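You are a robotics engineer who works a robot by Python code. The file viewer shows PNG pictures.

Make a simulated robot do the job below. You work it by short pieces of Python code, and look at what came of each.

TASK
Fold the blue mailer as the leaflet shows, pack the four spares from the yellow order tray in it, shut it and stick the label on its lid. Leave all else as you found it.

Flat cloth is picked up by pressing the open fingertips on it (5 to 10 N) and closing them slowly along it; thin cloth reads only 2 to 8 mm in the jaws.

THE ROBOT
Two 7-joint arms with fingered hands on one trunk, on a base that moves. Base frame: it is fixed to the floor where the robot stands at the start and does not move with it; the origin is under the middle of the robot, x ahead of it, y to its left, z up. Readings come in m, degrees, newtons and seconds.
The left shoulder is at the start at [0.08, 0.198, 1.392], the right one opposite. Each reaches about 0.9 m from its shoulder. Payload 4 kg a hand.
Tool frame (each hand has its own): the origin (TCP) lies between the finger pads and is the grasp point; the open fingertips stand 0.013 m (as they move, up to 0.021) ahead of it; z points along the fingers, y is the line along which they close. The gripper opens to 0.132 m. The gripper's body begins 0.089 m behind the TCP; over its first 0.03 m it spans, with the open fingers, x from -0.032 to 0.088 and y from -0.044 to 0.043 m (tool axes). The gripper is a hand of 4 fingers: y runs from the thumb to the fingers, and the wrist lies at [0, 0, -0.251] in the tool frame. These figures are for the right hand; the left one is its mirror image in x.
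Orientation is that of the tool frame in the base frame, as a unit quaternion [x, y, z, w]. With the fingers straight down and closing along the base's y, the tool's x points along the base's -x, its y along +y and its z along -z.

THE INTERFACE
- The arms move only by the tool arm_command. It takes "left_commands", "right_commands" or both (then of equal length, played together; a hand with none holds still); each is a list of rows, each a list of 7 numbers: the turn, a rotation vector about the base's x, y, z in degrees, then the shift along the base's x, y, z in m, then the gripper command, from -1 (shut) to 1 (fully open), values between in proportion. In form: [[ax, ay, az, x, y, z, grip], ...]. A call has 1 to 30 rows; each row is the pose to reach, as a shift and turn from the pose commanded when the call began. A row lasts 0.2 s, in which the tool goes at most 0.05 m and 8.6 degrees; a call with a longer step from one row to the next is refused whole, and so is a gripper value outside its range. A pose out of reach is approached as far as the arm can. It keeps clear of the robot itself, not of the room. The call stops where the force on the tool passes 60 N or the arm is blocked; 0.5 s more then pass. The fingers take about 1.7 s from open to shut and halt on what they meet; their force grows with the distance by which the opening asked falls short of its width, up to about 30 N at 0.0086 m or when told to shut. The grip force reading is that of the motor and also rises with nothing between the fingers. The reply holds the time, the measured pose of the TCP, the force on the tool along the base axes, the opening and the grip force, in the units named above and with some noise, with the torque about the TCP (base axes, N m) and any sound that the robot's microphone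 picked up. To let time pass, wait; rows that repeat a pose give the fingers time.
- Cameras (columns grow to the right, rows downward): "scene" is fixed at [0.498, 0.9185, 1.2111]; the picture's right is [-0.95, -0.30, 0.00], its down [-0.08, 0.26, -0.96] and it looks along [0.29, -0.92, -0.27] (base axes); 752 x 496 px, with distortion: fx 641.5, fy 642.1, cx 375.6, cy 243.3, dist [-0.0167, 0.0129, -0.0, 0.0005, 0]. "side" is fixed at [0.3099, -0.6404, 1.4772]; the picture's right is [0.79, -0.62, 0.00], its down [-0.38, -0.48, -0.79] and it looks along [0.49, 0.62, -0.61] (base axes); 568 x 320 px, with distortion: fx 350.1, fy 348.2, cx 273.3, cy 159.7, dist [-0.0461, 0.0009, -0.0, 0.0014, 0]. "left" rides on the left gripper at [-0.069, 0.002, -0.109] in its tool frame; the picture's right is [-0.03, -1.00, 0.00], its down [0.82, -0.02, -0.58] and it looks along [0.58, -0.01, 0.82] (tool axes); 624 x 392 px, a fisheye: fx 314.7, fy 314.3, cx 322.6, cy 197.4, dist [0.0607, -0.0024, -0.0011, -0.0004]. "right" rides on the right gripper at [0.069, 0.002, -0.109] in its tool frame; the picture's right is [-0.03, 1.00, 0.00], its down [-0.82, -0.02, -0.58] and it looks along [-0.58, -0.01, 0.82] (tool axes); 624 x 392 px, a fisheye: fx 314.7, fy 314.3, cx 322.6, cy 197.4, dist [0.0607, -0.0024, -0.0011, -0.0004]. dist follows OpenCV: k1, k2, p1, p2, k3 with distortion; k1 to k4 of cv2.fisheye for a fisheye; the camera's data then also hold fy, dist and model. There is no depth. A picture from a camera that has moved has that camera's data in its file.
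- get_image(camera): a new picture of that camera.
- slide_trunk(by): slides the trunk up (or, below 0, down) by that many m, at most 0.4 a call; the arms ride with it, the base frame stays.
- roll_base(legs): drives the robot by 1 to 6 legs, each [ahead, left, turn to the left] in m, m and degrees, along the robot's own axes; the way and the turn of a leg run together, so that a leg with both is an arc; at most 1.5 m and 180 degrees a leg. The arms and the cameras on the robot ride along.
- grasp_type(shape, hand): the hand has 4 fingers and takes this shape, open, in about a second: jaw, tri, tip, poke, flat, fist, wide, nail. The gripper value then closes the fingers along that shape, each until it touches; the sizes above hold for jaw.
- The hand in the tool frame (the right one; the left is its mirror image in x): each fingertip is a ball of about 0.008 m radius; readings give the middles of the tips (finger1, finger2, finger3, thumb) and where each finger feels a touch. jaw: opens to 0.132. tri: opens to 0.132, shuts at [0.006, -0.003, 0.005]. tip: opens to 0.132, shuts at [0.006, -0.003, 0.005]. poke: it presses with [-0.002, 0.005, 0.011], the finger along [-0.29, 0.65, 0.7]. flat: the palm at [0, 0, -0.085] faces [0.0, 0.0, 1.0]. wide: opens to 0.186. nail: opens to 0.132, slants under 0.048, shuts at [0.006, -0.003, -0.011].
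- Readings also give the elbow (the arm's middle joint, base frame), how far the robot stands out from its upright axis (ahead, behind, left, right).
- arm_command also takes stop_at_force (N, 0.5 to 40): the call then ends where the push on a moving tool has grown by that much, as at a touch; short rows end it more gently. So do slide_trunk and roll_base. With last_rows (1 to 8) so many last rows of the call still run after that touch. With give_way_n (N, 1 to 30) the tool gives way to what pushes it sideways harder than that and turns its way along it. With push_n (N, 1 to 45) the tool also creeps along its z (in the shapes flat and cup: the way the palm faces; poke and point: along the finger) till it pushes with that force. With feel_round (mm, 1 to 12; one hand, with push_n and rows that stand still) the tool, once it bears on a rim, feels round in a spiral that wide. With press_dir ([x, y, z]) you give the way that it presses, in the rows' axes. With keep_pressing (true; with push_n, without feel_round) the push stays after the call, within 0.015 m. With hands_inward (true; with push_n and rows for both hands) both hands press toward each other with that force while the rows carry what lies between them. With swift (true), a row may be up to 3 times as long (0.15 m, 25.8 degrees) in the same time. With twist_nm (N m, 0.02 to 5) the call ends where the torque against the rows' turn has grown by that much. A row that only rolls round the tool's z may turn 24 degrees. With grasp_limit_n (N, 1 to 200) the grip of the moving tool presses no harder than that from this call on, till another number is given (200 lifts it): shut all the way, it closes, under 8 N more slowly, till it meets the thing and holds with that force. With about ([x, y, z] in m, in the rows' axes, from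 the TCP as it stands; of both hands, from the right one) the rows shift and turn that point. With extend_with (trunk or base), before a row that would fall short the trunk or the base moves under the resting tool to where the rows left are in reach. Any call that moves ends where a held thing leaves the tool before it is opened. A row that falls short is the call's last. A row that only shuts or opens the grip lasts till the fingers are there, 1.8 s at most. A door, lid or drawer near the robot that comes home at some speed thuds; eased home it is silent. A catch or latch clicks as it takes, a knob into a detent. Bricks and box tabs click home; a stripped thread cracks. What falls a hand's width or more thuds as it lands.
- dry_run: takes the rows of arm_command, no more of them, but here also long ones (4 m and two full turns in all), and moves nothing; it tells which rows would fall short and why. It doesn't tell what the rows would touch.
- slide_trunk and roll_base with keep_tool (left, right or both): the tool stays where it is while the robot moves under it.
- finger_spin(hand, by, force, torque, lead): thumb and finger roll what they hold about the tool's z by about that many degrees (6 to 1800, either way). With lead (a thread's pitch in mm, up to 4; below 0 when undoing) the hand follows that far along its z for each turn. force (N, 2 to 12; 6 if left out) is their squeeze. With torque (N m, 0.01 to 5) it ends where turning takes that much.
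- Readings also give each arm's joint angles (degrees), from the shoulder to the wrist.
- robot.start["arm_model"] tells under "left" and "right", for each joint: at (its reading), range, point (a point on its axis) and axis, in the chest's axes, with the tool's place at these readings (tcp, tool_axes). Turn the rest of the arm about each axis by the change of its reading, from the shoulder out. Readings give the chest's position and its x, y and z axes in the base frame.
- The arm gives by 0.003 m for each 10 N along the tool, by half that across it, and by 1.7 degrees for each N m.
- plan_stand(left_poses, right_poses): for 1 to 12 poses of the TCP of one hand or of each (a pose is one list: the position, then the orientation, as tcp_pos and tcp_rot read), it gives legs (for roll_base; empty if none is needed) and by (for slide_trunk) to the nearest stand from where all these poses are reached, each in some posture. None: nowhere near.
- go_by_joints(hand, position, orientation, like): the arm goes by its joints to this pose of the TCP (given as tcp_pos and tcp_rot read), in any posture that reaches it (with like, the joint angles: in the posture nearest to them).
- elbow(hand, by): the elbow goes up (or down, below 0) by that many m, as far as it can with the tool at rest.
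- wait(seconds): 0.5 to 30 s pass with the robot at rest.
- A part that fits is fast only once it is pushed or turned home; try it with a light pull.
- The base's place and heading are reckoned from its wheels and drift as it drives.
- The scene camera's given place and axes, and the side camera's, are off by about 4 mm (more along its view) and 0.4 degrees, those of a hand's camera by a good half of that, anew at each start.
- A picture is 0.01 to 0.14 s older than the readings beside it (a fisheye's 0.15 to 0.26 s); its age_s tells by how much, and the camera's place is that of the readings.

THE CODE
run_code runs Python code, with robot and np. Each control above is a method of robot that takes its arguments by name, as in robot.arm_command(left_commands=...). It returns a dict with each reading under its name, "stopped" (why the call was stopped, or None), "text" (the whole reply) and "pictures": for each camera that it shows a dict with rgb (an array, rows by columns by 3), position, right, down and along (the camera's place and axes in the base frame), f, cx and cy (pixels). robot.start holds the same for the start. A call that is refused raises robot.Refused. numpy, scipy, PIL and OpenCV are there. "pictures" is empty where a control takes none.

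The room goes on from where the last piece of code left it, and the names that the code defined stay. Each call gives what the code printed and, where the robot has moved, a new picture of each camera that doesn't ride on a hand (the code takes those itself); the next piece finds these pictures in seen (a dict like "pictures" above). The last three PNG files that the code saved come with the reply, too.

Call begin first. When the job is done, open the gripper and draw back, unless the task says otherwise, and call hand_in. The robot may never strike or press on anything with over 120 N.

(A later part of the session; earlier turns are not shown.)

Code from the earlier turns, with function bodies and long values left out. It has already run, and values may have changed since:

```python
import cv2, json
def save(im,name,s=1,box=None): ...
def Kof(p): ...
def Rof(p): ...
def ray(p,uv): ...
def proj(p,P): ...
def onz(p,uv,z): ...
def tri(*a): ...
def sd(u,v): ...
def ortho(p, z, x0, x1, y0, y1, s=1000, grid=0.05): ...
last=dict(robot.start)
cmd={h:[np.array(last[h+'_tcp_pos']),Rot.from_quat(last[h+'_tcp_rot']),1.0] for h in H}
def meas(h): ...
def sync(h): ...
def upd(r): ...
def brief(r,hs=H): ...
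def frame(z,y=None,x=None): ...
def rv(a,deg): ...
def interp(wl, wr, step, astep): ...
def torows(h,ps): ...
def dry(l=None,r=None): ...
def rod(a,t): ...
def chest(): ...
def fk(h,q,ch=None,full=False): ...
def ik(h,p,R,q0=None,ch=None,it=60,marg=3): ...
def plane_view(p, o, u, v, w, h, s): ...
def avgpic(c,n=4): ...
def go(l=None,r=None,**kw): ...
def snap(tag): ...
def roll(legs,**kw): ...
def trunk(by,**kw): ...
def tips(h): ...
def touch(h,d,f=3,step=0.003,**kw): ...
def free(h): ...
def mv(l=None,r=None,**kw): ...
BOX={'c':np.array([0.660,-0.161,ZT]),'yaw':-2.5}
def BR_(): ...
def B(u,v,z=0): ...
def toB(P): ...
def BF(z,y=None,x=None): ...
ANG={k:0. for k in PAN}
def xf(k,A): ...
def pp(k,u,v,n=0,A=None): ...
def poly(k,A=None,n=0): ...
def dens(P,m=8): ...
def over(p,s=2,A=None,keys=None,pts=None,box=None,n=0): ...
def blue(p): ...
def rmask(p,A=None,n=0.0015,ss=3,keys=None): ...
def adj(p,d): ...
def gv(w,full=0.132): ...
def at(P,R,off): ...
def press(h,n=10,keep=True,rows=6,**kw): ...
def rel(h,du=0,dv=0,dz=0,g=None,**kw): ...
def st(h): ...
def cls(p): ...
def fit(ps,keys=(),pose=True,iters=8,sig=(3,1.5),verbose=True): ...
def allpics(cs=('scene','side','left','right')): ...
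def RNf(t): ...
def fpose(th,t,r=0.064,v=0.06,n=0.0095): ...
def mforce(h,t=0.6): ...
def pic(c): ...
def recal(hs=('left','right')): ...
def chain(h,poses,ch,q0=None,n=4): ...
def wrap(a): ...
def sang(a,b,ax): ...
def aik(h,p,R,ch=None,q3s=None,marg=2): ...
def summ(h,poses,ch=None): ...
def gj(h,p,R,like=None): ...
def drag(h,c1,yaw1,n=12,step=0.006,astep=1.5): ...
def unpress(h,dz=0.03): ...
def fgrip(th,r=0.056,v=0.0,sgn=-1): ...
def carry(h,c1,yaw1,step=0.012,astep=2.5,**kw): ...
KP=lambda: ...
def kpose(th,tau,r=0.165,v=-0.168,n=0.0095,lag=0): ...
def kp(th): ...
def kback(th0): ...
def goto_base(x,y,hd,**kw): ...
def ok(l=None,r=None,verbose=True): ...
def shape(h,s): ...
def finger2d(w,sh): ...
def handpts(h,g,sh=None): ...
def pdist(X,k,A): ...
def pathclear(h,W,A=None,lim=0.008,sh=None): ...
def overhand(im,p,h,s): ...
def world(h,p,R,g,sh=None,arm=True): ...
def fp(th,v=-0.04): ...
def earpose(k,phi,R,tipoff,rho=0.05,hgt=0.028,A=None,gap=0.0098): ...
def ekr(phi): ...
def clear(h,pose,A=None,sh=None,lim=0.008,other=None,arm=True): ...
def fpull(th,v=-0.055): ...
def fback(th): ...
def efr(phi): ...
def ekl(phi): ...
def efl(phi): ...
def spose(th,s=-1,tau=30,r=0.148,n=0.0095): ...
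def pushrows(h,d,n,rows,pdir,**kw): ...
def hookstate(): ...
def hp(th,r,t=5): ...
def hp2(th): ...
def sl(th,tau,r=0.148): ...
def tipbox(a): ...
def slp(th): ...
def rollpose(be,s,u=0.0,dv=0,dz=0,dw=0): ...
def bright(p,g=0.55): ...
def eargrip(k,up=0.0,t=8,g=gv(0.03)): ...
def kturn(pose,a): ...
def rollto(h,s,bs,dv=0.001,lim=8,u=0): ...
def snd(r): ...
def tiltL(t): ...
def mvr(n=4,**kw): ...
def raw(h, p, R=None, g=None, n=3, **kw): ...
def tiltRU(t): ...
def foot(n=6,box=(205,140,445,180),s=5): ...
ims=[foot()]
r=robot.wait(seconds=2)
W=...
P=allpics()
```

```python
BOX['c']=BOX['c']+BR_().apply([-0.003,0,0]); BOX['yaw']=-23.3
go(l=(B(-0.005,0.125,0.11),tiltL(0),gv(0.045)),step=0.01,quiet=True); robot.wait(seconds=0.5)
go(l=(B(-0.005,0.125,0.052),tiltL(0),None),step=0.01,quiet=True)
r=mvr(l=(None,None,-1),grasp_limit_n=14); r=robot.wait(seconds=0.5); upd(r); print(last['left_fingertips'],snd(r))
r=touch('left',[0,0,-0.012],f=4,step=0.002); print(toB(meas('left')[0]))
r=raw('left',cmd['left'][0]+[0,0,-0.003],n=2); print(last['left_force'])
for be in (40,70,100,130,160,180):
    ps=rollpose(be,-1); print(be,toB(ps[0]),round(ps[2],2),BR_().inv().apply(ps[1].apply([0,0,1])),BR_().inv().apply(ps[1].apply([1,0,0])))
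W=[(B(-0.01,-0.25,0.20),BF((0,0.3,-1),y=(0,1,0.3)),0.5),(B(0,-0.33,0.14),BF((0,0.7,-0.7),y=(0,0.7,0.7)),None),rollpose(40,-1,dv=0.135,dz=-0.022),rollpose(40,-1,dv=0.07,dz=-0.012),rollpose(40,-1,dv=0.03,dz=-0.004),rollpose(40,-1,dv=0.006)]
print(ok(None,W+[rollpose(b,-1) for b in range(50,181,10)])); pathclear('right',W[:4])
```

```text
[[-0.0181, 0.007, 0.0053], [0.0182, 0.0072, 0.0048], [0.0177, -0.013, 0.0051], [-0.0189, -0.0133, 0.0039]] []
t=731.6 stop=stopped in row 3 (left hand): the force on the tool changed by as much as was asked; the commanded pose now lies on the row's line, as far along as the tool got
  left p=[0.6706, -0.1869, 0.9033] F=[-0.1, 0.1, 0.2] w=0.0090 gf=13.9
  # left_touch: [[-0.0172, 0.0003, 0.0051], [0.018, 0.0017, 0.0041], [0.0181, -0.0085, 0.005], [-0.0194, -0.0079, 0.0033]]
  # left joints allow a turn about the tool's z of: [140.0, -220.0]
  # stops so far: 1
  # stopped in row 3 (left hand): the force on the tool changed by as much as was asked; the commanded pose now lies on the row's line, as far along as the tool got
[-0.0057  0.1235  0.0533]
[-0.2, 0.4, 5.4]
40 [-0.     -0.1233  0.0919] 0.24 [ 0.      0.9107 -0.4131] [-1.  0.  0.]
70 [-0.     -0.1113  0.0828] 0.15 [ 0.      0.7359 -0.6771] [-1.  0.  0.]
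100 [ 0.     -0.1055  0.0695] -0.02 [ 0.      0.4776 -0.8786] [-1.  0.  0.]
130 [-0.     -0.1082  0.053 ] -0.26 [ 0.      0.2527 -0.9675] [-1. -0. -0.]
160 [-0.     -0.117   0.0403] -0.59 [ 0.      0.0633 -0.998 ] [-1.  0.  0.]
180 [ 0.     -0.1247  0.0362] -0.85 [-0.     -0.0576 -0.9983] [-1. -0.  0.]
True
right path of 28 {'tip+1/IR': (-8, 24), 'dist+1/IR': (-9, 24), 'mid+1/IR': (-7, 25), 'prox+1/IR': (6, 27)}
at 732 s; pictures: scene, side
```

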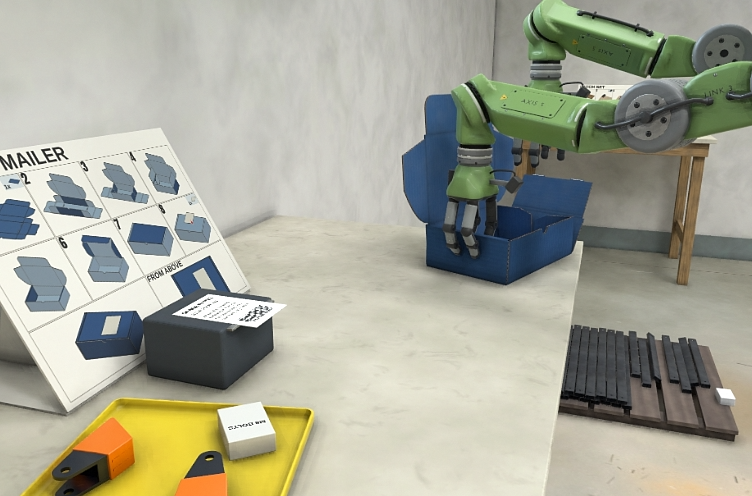

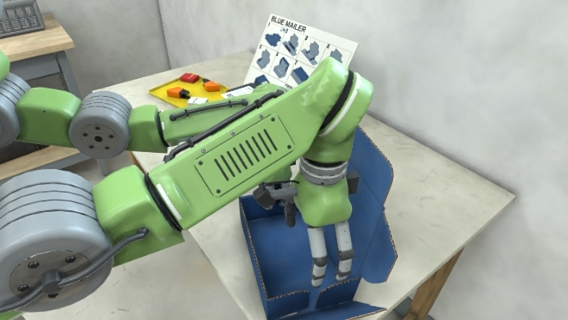

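```python
go(r=W[:3],step=0.02,astep=6)
for w in W[3:]:
    r=mvr(r=w,step=0.006,astep=3); print(toB(meas('right')[0]),snd(r),mforce('right'))
save(bright(pic('right')),'a',2)
rollto('right',-1,[50,60,70,80,90,100])
save(bright(pic('right')),'b',2)
```

```text
t=736.2 stop=None
  right p=[0.5253, -0.5408, 0.9196] F=[-0.5, 1.3, 0.5] w=0.0824 gf=0.0
  # left_touch: [[-0.0182, 0.0017, 0.0047], [0.0176, 0.0027, 0.0045], [0.0181, -0.0078, 0.0053], [-0.0194, -0.0078, 0.0038]]
  # right joints allow a turn about the tool's z of: [250.0, -110.0]
  # stops so far: 1
right meanF [-0.29 -0.36 -0.31] ['right_touch: [-, [-0.0233, 0.0506, 0.0145], -, -]']
[-0.0021 -0.1929  0.0794] [] [-0.2895 -0.3642 -0.31  ]
right meanF [-0.22 -1.44 -0.19] ['right_touch: [[0.0158, 0.0505, 0.0137], -, -, -]']
[-0.0016 -0.1535  0.0894] [] [-0.2167 -1.4434 -0.19  ]
right meanF [ 0.62 -2.06  0.96] ['right_touch: [[0.0157, 0.0515, 0.0138], [-0.0216, 0.0524, 0.0141], -, -]']
[-0.0012 -0.1308  0.0925] [] [ 0.6169 -2.0644  0.96  ]
50 w 0.0809 gf 0.0 [] right meanF [ 0.13 -2.96  1.16] ['right_touch: [-, [-0.0181, 0.0499, 0.015], [-0.018, -0.0454, 0.0115], -]']
60 w 0.0689 gf 1.8 [] right meanF [-0.29 -5.23  0.1 ] ['right_touch: [[0.016, 0.0431, 0.0135], [-0.0226, 0.0425, 0.0143], [-0.0174, -0.0412, 0.0095], [0.0185, -0.0386, 0.0105]]']
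70 w 0.0754 gf 0.1 [] right meanF [-1.11 -2.05  1.8 ] ['right_touch: [[0.016, 0.0451, 0.0127], [-0.0212, 0.0455, 0.0134], [-0.0197, -0.0415, 0.01], [0.018, -0.0426, 0.0116]]']
80 w 0.0622 gf 1.8 [] right meanF [-0.27 -4.57  0.44] ['right_touch: [[0.017, 0.0367, 0.0128], [-0.0198, 0.0388, 0.0136], [-0.0184, -0.037, 0.01], [0.0175, -0.0365, 0.0091]]']
90 w 0.0692 gf 0.0 [] right meanF [-0.18 -1.25  1.77] ['right_touch: [[0.0174, 0.0391, 0.0139], [-0.0188, 0.0397, 0.0133], -, -]']
100 w 0.0644 gf 0.1 [] right meanF [-0.6  -1.02  1.98] ['right_touch: [[0.0184, 0.0345, 0.012], [-0.0186, 0.0367, 0.0133], [-0.0198, -0.0353, 0.0087], -]']
at 756 s; pictures: scene, side, a.png, b.png
```

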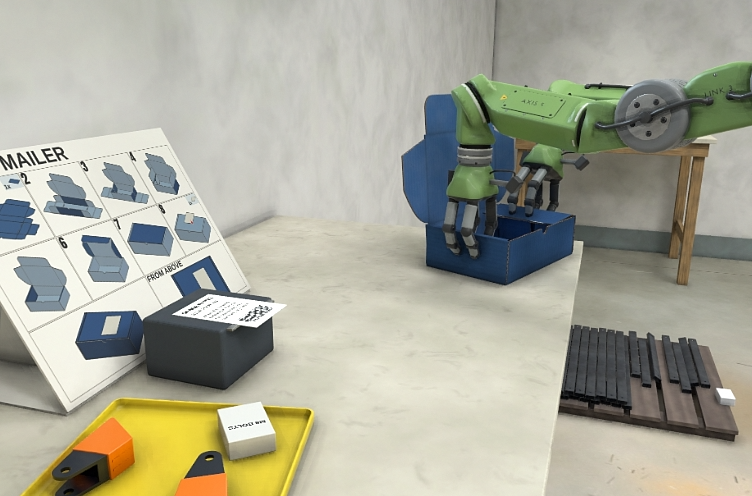

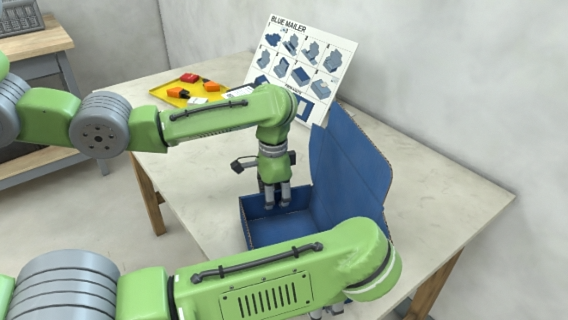

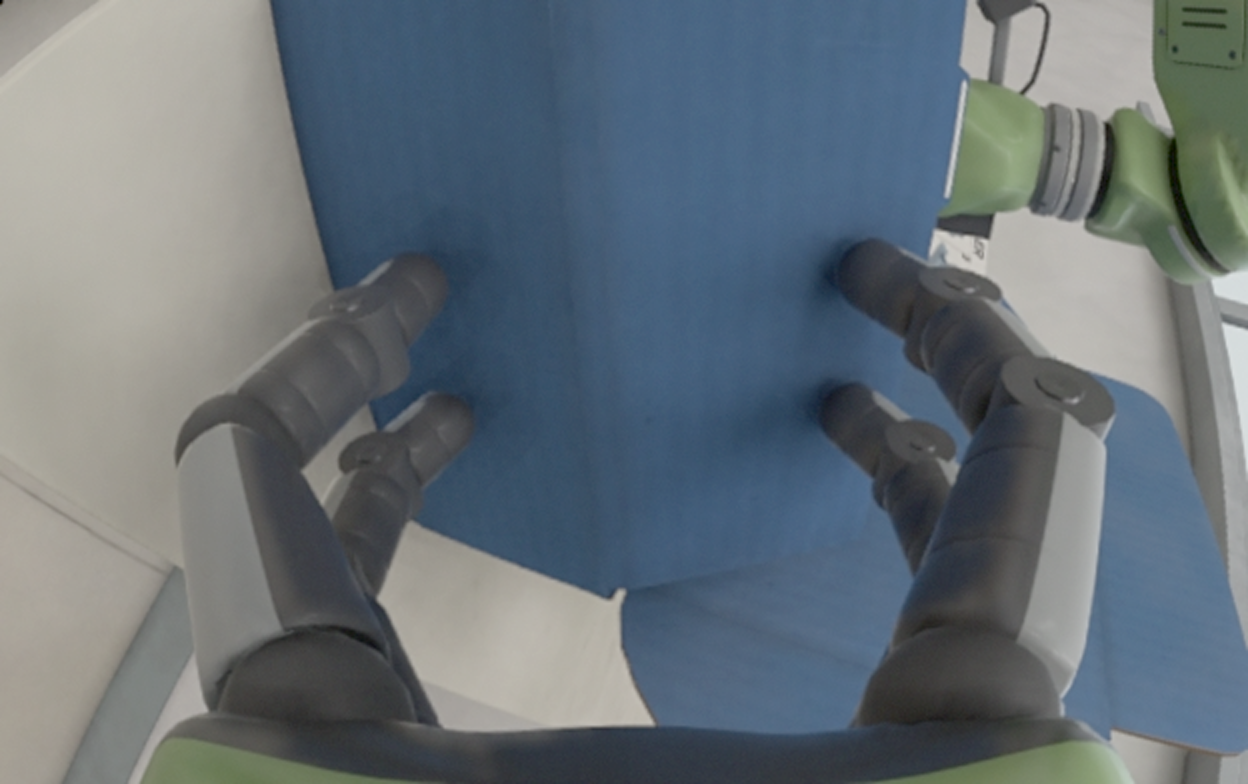

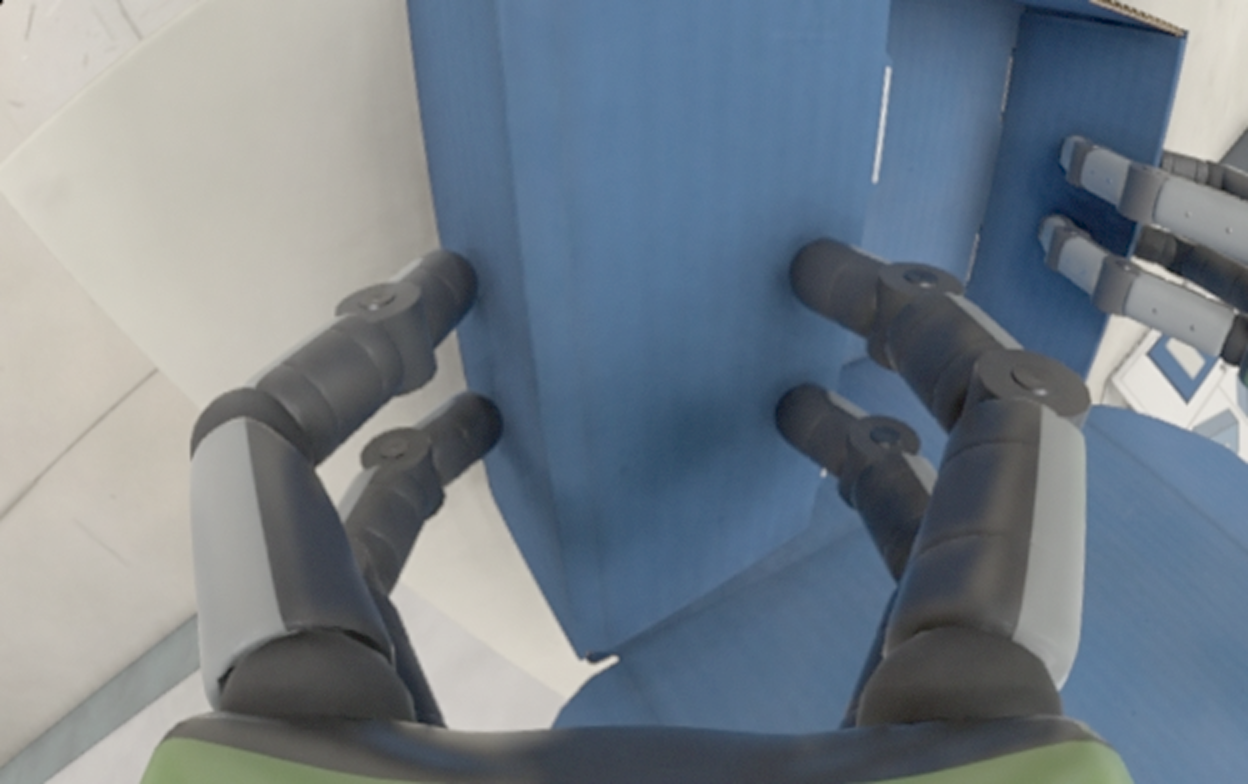

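```python
okk=rollto('right',-1,[110,120,130,140,150,160,170],lim=9)
save(bright(pic('right')),'a',2)
```

```text
110 w 0.0537 gf 3.9 [] right meanF [-0.66 -2.36  1.96] ['right_touch: [[0.0183, 0.0302, 0.0113], [-0.0175, 0.0282, 0.0095], [-0.0185, -0.0313, 0.0086], [0.0175, -0.0311, 0.008]]']
120 w 0.0491 gf 4.3 [] right meanF [-0.06 -2.61  1.29] ['right_touch: [[0.0178, 0.0252, 0.01], [-0.0177, 0.0246, 0.0107], [-0.0193, -0.0285, 0.0076], [0.0175, -0.0283, 0.0074]]']
130 w 0.0447 gf 5.0 [] right meanF [ 0.29 -2.05  3.14] ['right_touch: [[0.0179, 0.0233, 0.0089], [-0.018, 0.0213, 0.009], [-0.0191, -0.0267, 0.0074], [0.0194, -0.0251, 0.007]]']
140 w 0.0416 gf 6.6 [] right meanF [-0.3  -1.72  2.94] ['right_touch: [[0.0191, 0.0198, 0.009], [-0.0187, 0.0199, 0.0086], [-0.0183, -0.0237, 0.0065], -]']
150 w 0.0288 gf 5.4 [] right meanF [-0.88 -3.36  3.31] ['right_touch: [[0.0188, 0.0133, 0.0071], [-0.0182, 0.0135, 0.0082], [-0.0189, -0.0181, 0.005], [0.0188, -0.0184, 0.0047]]']
160 w 0.0292 gf 9.1 [] right meanF [-0.69 -3.35  3.8 ] ['right_touch: [[0.0182, 0.0082, 0.0036], [-0.0179, 0.0066, 0.0034], [-0.0189, -0.0155, 0.0039], [0.0183, -0.0139, 0.0035]]']
170 w 0.025 gf 27.5 [] right meanF [-2.52 -5.94  4.67] ['right_touch: [[0.0188, 0.0026, 0.0017], [-0.0185, 0.0016, 0.0023], [-0.0194, -0.0093, 0.003], [0.0187, -0.0084, 0.0015]]']
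at 767 s; pictures: scene, side, a.png
```

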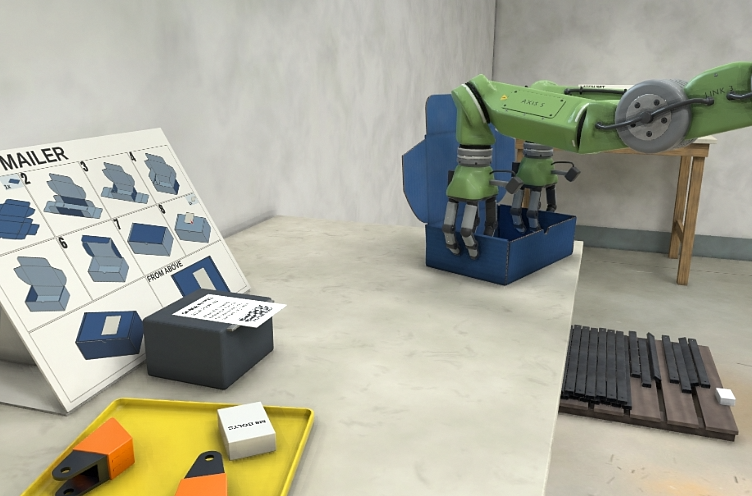

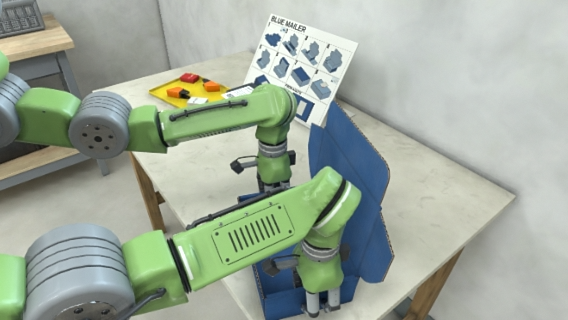

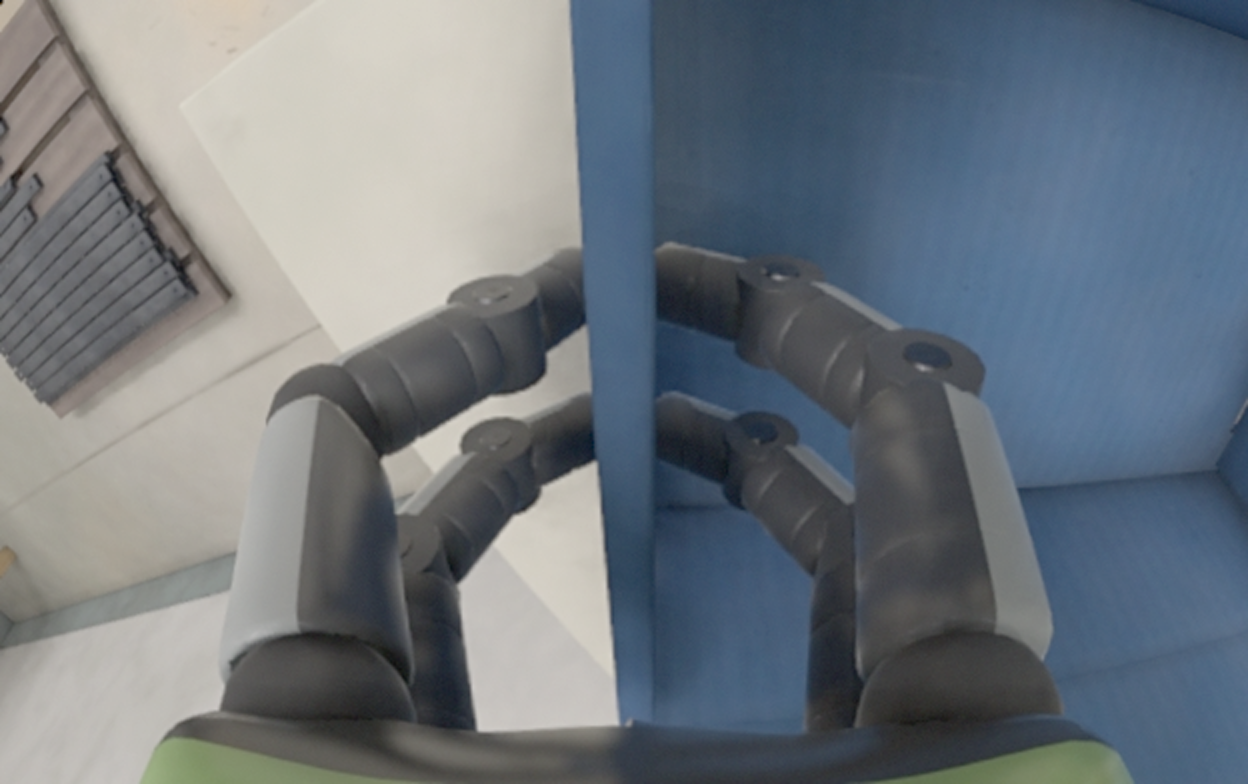

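```python
def tiltR(t):
    a=np.radians(t); return BF((0,-np.sin(a),-np.cos(a)),y=(0,np.cos(a),-np.sin(a)))
print(toB(meas('right')[0]),toB(cmd['right'][0]))
r=raw('right',B(0,-0.1255,0.036),tiltR(0),g=-1,n=3,grasp_limit_n=20); print(snd(r),toB(meas('right')[0]),last['right_force'],last['right_touch'])
r=raw('left',cmd['left'][0]+[0,0,0.003],g=gv(0.04),n=5,grasp_limit_n=200); sync('left')
r=mvr(l=(B(-0.005,0.125,0.13),None,None),step=0.012)
r=raw('right',B(0,-0.127,0.034),tiltR(0),g=gv(0.02),n=4,grasp_limit_n=6); print(snd(r),last['right_touch'])
r=mvr(r=(B(0,-0.129,0.024),tiltR(-14),gv(0.02)),step=0.003,astep=3); brief(r)
r=raw('right',B(0,-0.129,0.021),g=gv(0.008),n=4,grasp_limit_n=7); r=robot.wait(seconds=0.5); upd(r); brief(r)
ANG.update(SR=90,PR=90,IR=90,eFR=90,eKR=90,eFL=90,eKL=90,F=90,K=90)
P=allpics(); fit([P['scene'],P['side'],P['left']],['lid'])
print(toB(meas('right')[0]))
def tiltLU(t):
    a=np.radians(t); return BF((0,-np.sin(a),-np.cos(a)),y=(-1,0,0))
W=[(B(0.0,0.10,0.15),BF((0,0,-1),y=(-1,-1,0)),None),(B(-0.002,0.06,0.14),tiltLU(10),gv(0.078)),(B(-0.002,0.0,0.10),tiltLU(30),None),(B(-0.002,-0.045,0.045),tiltLU(42),None),(B(-0.002,-0.075,0.034),tiltLU(44),None)]
print(ok(W,None)); pathclear('left',W,lim=0.012)
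save(over(P['scene'],4,box=(380,60,640,310)),'a'); save(over(bright(P['left']),2),'b')
```

```text
[-0.0019 -0.1215  0.0397] [-0.     -0.1218  0.0374]
[] [-0.0021 -0.1231  0.0383] [-3.0, -1.6, 6.6] [[0.0192, 0.0018, 0.0014], [-0.0179, 0.0024, 0.0011], [-0.0188, -0.0075, 0.0019], [0.0193, -0.0076, 0.0022]]
['heard: click, click'] [[0.0185, 0.0028, 0.0023], [-0.0183, 0.003, 0.0029], [-0.0183, -0.0069, 0.0027], [0.0177, -0.0062, 0.0017]]
t=776.2 stop=None
  left p=[0.6723, -0.1839, 0.9816] F=[0.1, 0.3, -1.2] w=0.0406 gf=0.0
  right p=[0.5773, -0.4183, 0.8796] F=[1.4, 3.3, 10.3] w=0.0206 gf=0.1
  # right_touch: [[0.018, 0.0038, 0.0009], [-0.0179, 0.004, 0.0015], [-0.0179, -0.0068, 0.0044], [0.0181, -0.0058, 0.0014]]
  # right joints allow a turn about the tool's z of: [230.0, -130.0]
  # stops so far: 1
t=778.0 stop=None
  left p=[0.6722, -0.1847, 0.9821] F=[0.3, 0.3, 0.9] w=0.0406 gf=0.1
  right p=[0.578, -0.4203, 0.8735] F=[0.1, -0.8, 3.5] w=0.0176 gf=6.9
  # left_mean force: [0.04, -0.11, 0.1]
  # right_mean force: [0.72, -0.22, 3.76]
  # right_touch: [[0.0179, 0.0015, 0.0022], [-0.0184, 0.0023, 0.0028], [-0.0179, -0.0078, 0.0043], [0.0176, -0.0082, 0.0049]]
  # stops so far: 1
fit {'x': 0.6221, 'y': -0.3018, 'yaw': -23.338, 'lid': -7.1076} cost 1988.4
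[ 0.0064 -0.1263  0.0235]
True
left path of 29 {'tip-1/other mid+1': (8, 28), 'tip+1/floor': (6, 28), 'tip-1/floor': (6, 28), 'dist+1/floor': (11, 28), 'dist-1/floor': (11, 28), 'tip+1/table': (9, 28), 'tip-1/table': (9, 28)}
at 778 s; pictures: scene, side, a.png, b.png
```

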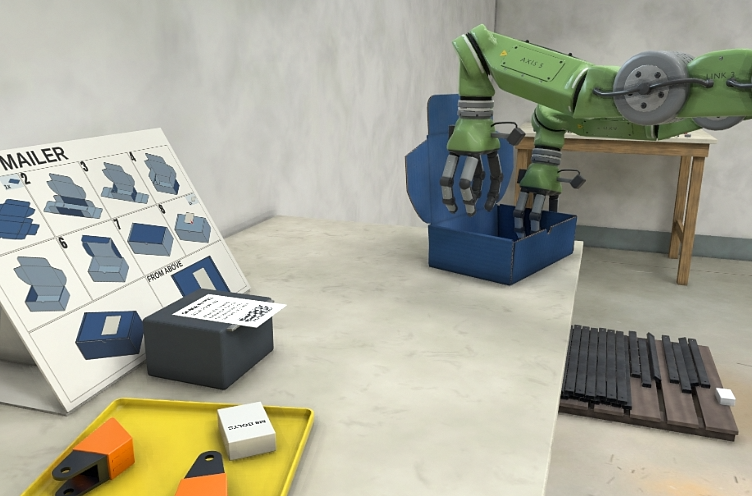

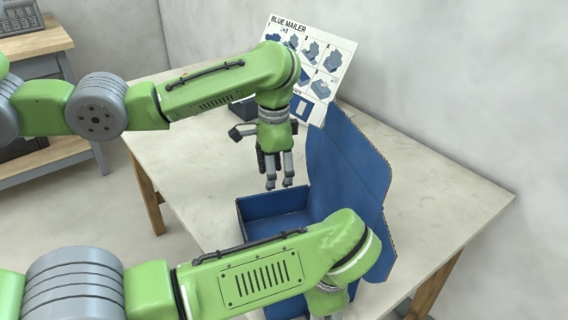

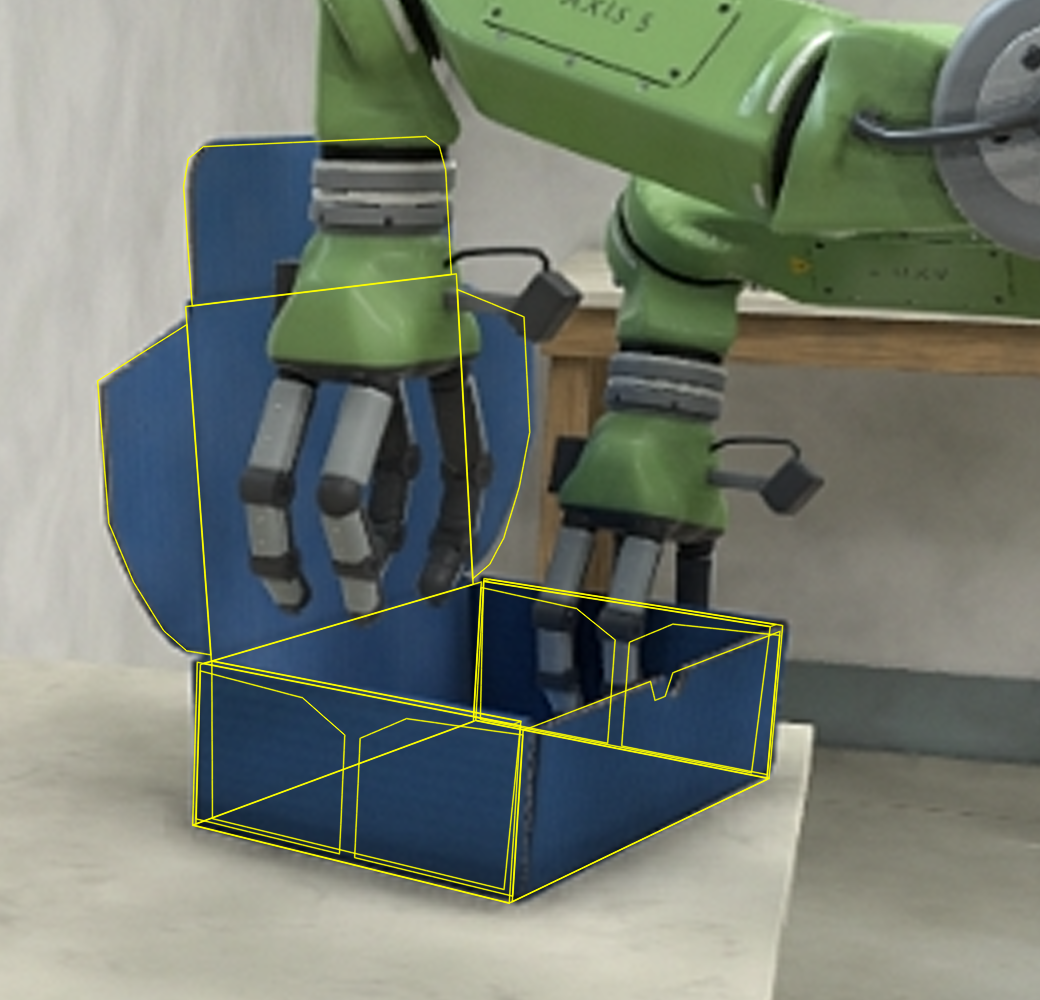

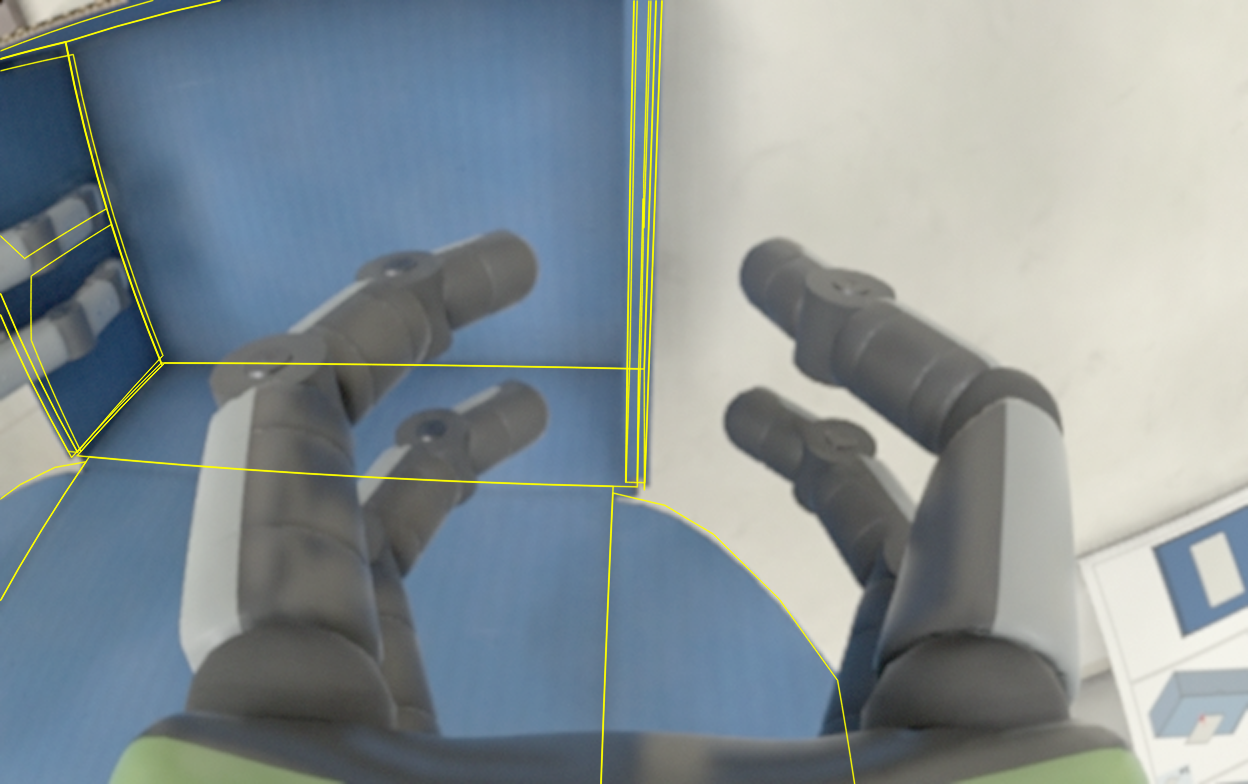

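```python
W=[(B(0.0,0.10,0.15),BF((0,0,-1),y=(-1,-1,0)),None),(B(0.001,0.06,0.14),tiltLU(10),gv(0.078)),(B(0.002,0.0,0.10),tiltLU(30),None)]
go(l=W,step=0.015,astep=6)
go(l=[(B(0.002,-0.045,0.047),tiltLU(42),None),(B(0.002,-0.070,0.036),tiltLU(44),None)],step=0.008,astep=4)
def footL(n=6,box=(200,135,440,175),s=5):
    p=avgpic('left',n); return cv2.resize(bright(p)['rgb'][box[1]:box[3],box[0]:box[2]],None,fx=s,fy=s,interpolation=cv2.INTER_CUBIC)
ims=[footL()]
r=raw('right',cmd['right'][0]+[0,0,0.002],g=gv(0.034),n=5,grasp_limit_n=200); r=robot.wait(seconds=1); upd(r); brief(r)
ims.append(footL()); save(np.vstack(ims),'a'); save(bright(pic('left')),'b',2)
```

```text
t=782.7 stop=None
  left p=[0.6247, -0.3026, 0.9504] F=[0.1, 0.0, 0.0] w=0.0765 gf=0.0
  # right_touch: [[0.0175, 0.0029, 0.0008], [-0.0184, 0.0024, 0.0027], [-0.0191, -0.0087, 0.0055], [0.0182, -0.0084, 0.0054]]
  # left joints allow a turn about the tool's z of: [50.0, -310.0]
  # stops so far: 1
t=785.6 stop=None
  left p=[0.5963, -0.3657, 0.8857] F=[0.0, 0.6, -0.2] w=0.0765 gf=0.0
  # right_touch: [[0.0176, 0.0018, 0.0011], [-0.018, 0.003, 0.0025], [-0.0182, -0.0084, 0.005], [0.0181, -0.0074, 0.0048]]
  # left joints allow a turn about the tool's z of: [30.0, -330.0]
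  # stops so far: 1
t=788.6 stop=None
  left p=[0.5958, -0.367, 0.8861] F=[-0.2, 0.9, -0.6] w=0.0765 gf=0.0
  right p=[0.5762, -0.419, 0.8733] F=[-0.5, 0.0, 0.3] w=0.0348 gf=0.1
  # left_mean force: [-0.23, -0.03, -0.02]
  # right_mean force: [-0.07, 0.27, -0.03]
  # stops so far: 1
at 789 s; pictures: scene, side, a.png, b.png
```

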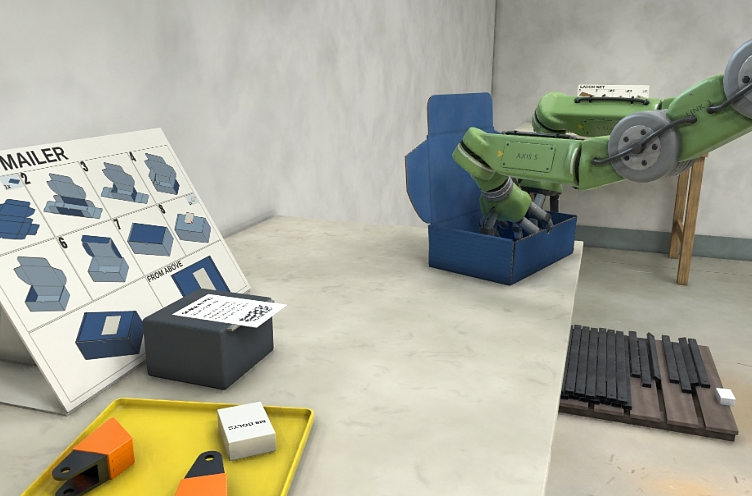

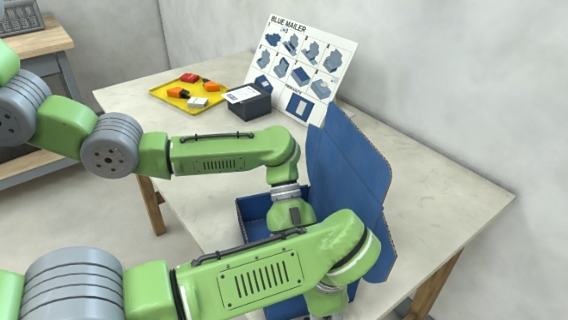

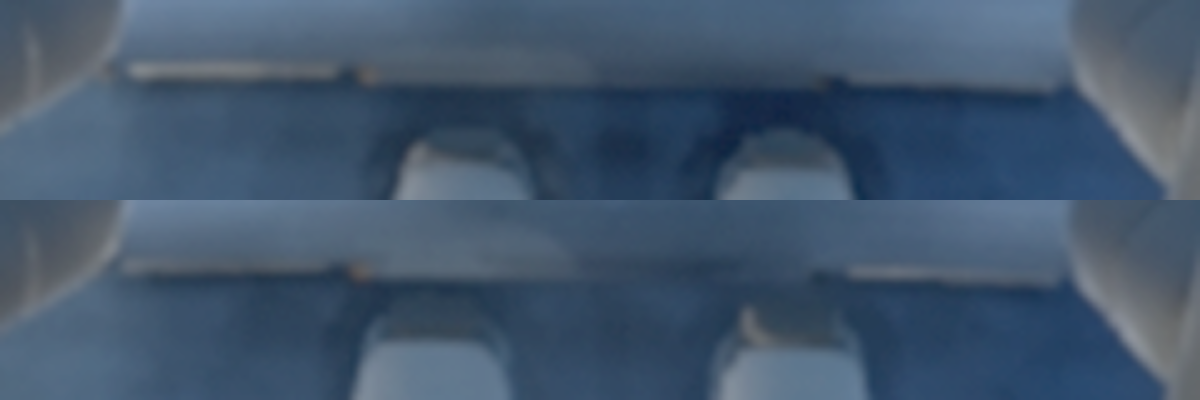

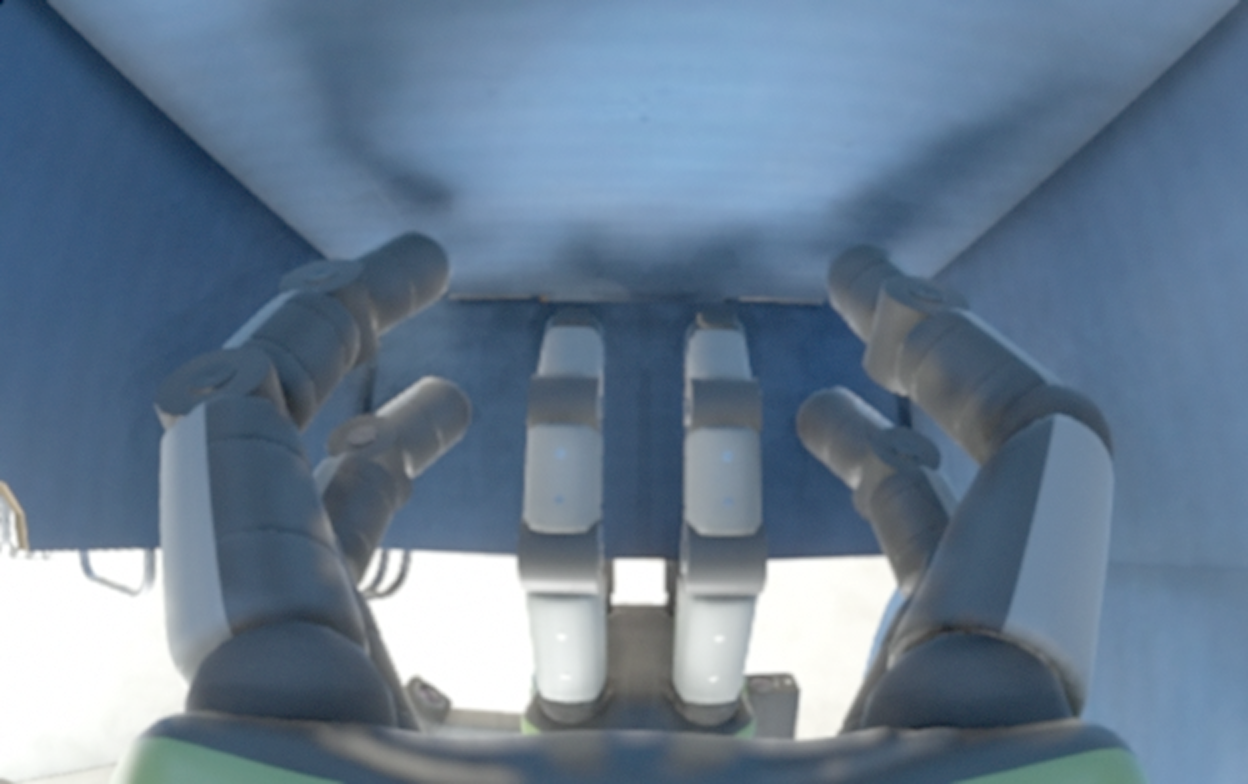

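```python
sync('right')
r=mvr(r=(B(0.002,-0.127,0.110),tiltR(-12),None),step=0.01)
r=raw('right',B(0.002,-0.1245,0.106),tiltR(-2),g=-1,n=8); sync('right')
r=touch('right',[0,0,-0.02],f=3,step=0.002); print(toB(meas('right')[0]))
ims=[footL()]
for i in range(6):
    r=raw('right',cmd['right'][0]+[0,0,-0.0035],n=2); F=np.array(last['right_force']); print(snd(r),toB(meas('right')[0]),F)
    if F[2]>26 or r['stopped']: break
ims.append(footL())
r=raw('right',cmd['right'][0]+[0,0,0.045],n=6); sync('right'); print(snd(r))
ims.append(footL()); save(np.vstack(ims),'a')
```

```text
t=795.0 stop=stopped in row 8 (right hand): the force on the tool changed by as much as was asked; the commanded pose now lies on the row's line, as far along as the tool got
  right p=[0.574, -0.4175, 0.9442] F=[-0.2, -0.3, -0.2] w=0.0000 gf=29.8
  # right joints allow a turn about the tool's z of: [210.0, -170.0]
  # stops so far: 1
  # stopped in row 8 (right hand): the force on the tool changed by as much as was asked; the commanded pose now lies on the row's line, as far along as the tool got
[ 0.0016 -0.1253  0.0942]
[] [ 0.0024 -0.1255  0.0943] [-1.6  0.2  7.4]
[] [ 0.0024 -0.1254  0.094 ] [-1.9 -0.5 12.9]
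[] [ 0.0021 -0.1255  0.0932] [-4.3 -0.3 19. ]
[] [ 0.0023 -0.1259  0.0927] [-4.9  0.9 24. ]
[] [ 0.0033 -0.1257  0.0923] [-5.3 -2.1 29.1]
[]
at 800 s; pictures: scene, side, a.png
```

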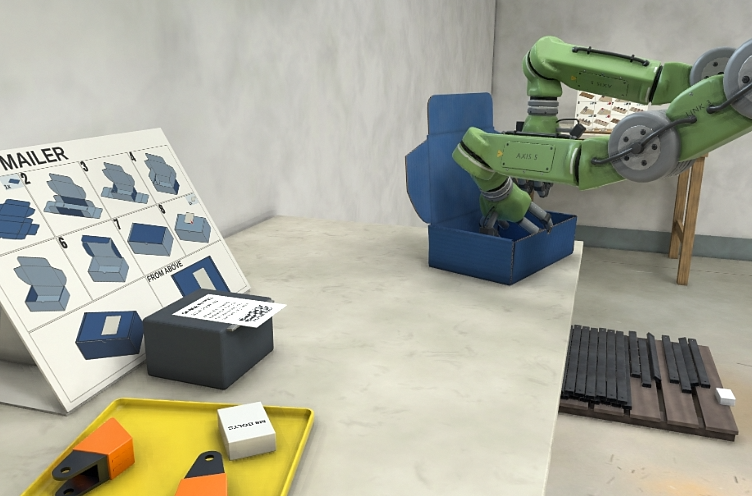

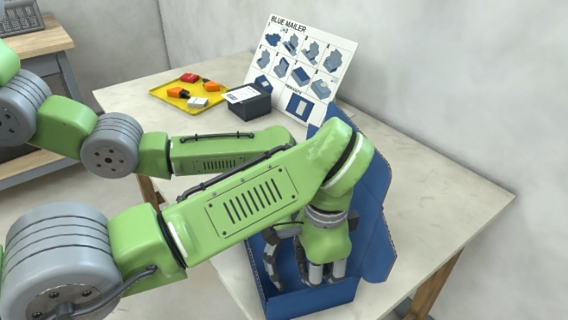

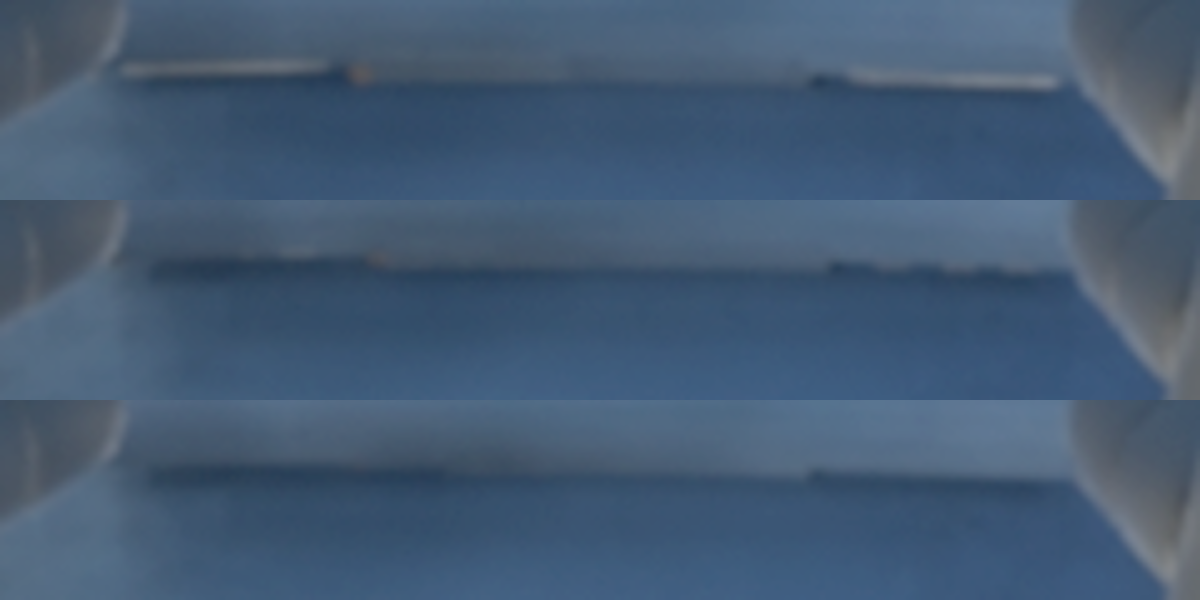

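```python
W=[(B(0.002,-0.045,0.055),tiltLU(42),None),(B(0.002,0.0,0.10),tiltLU(30),None),(B(0.0,0.06,0.14),tiltLU(10),gv(0.02)),(B(0.0,0.10,0.14),BF((0,0,-1),y=(-1,-1,0)),-1),(B(0.0,0.1245,0.115),tiltL(-2),-1)]
go(l=W,step=0.015,astep=6)
W=[(B(0.0,-0.10,0.15),BF((0,0,-1),y=(-1,1,0)),None),(B(0,-0.06,0.14),tiltRU(10),gv(0.078)),(B(0,0.0,0.10),tiltRU(30),None),(B(0,0.045,0.047),tiltRU(42),None),(B(0,0.068,0.036),tiltRU(44),None)]
pathclear('right',W); go(r=W,step=0.012,astep=6)
p=pic('left'); save(over(bright(p),2,keys=['PL','floor']),'b')
save(foot(),'a')
```

```text
t=806.2 stop=None
  left p=[0.6709, -0.1893, 0.9648] F=[-0.5, 0.3, 0.3] w=0.0000 gf=29.7
  # left joints allow a turn about the tool's z of: [160.0, -220.0]
  # stops so far: 1
right path of 28 {'tip+1/floor': (8, 27), 'tip-1/floor': (8, 27)}
t=814.0 stop=None
  right p=[0.6489, -0.2403, 0.8852] F=[0.6, -0.6, -1.2] w=0.0773 gf=0.1
  # right joints allow a turn about the tool's z of: [330.0, -30.0]
  # stops so far: 1
at 814 s; pictures: scene, side, b.png, a.png
```

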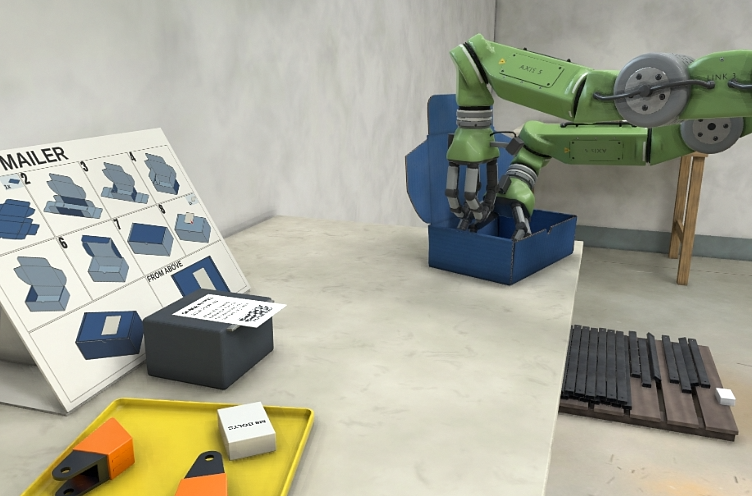

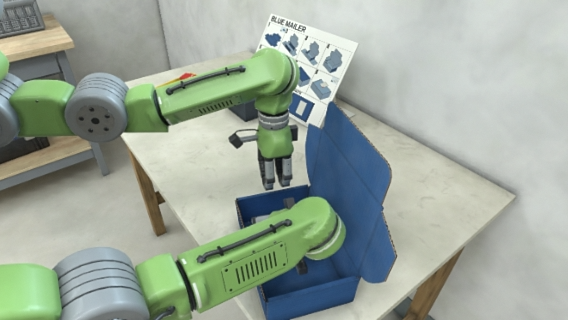

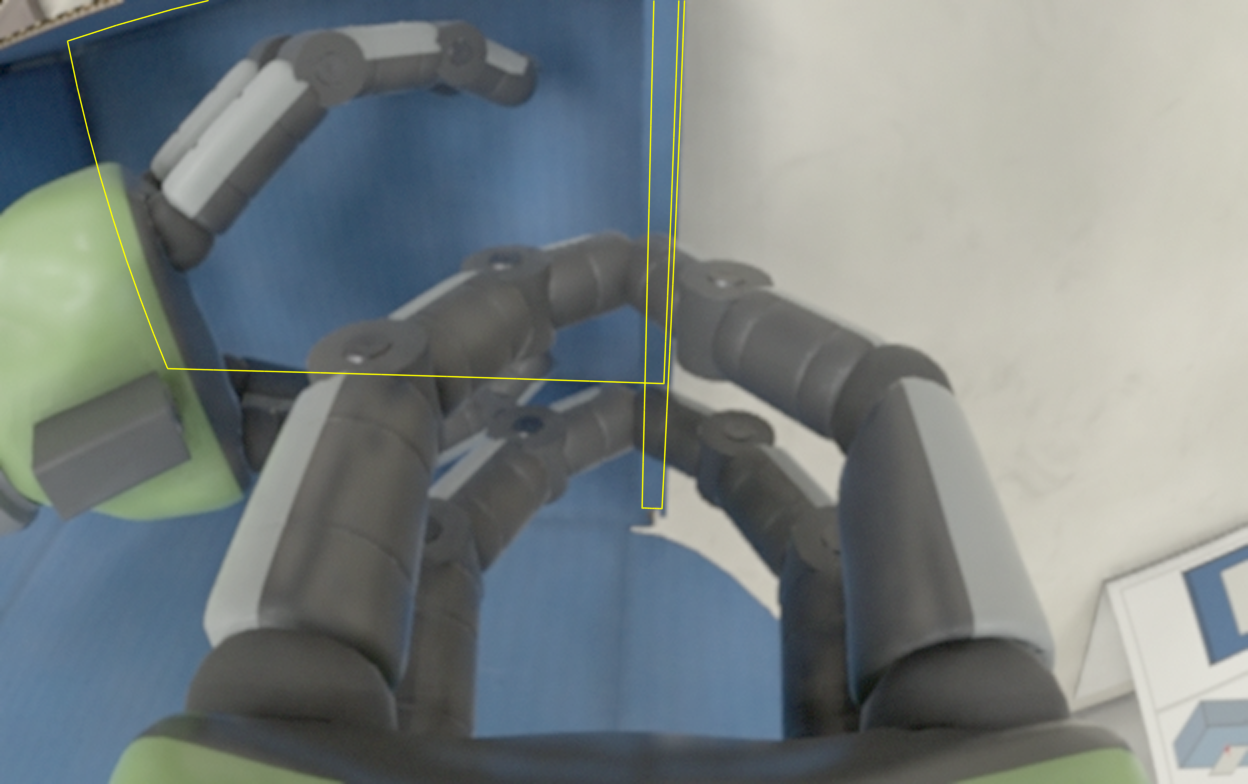

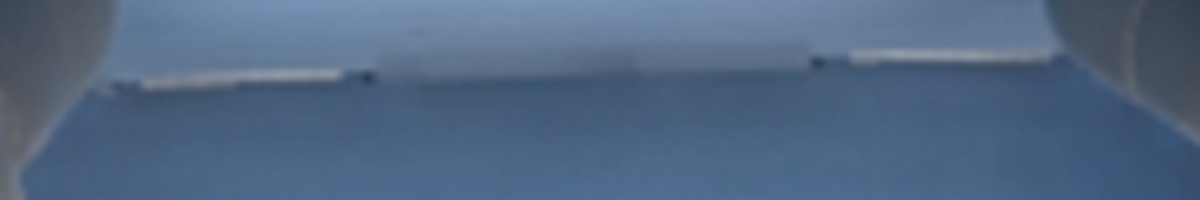

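```python
go(l=(B(0.002,0.1225,0.104),tiltL(2),-1),step=0.004,quiet=True)
r=touch('left',[0,0,-0.02],f=3,step=0.002); print(toB(meas('left')[0]))
ims=[foot()]
for i in range(7):
    r=raw('left',cmd['left'][0]+[0,0,-0.0035],n=2); F=np.array(last['left_force']); print(snd(r),toB(meas('left')[0]),F)
    if F[2]>33 or r['stopped']: break
ims.append(foot())
r=raw('left',cmd['left'][0]+[0,0,0.05],n=7); sync('left'); print(snd(r))
ims.append(foot()); save(np.vstack(ims),'a')
```

```text
t=817.0 stop=stopped in row 8 (left hand): the force on the tool changed by as much as was asked; the commanded pose now lies on the row's line, as far along as the tool got
  left p=[0.6743, -0.188, 0.9427] F=[0.4, 0.4, 0.6] w=0.0000 gf=30.5
  # left joints allow a turn about the tool's z of: [150.0, -220.0]
  # stops so far: 1
  # stopped in row 8 (left hand): the force on the tool changed by as much as was asked; the commanded pose now lies on the row's line, as far along as the tool got
[0.0028 0.1252 0.0927]
[] [0.0026 0.1221 0.0944] [-1.4  1.5  6.8]
[] [0.0026 0.1223 0.0942] [-1.7  2.  12.5]
[] [0.0027 0.1225 0.0939] [-3.8  3.1 18.7]
[] [0.0027 0.1241 0.0924] [-4.4  2.6 25.6]
[] [0.0028 0.1243 0.0922] [-4.1  4.1 32.4]
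[] [0.0027 0.1246 0.092 ] [-4.5  5.9 36.6]
[]
at 823 s; pictures: scene, side, a.png
```

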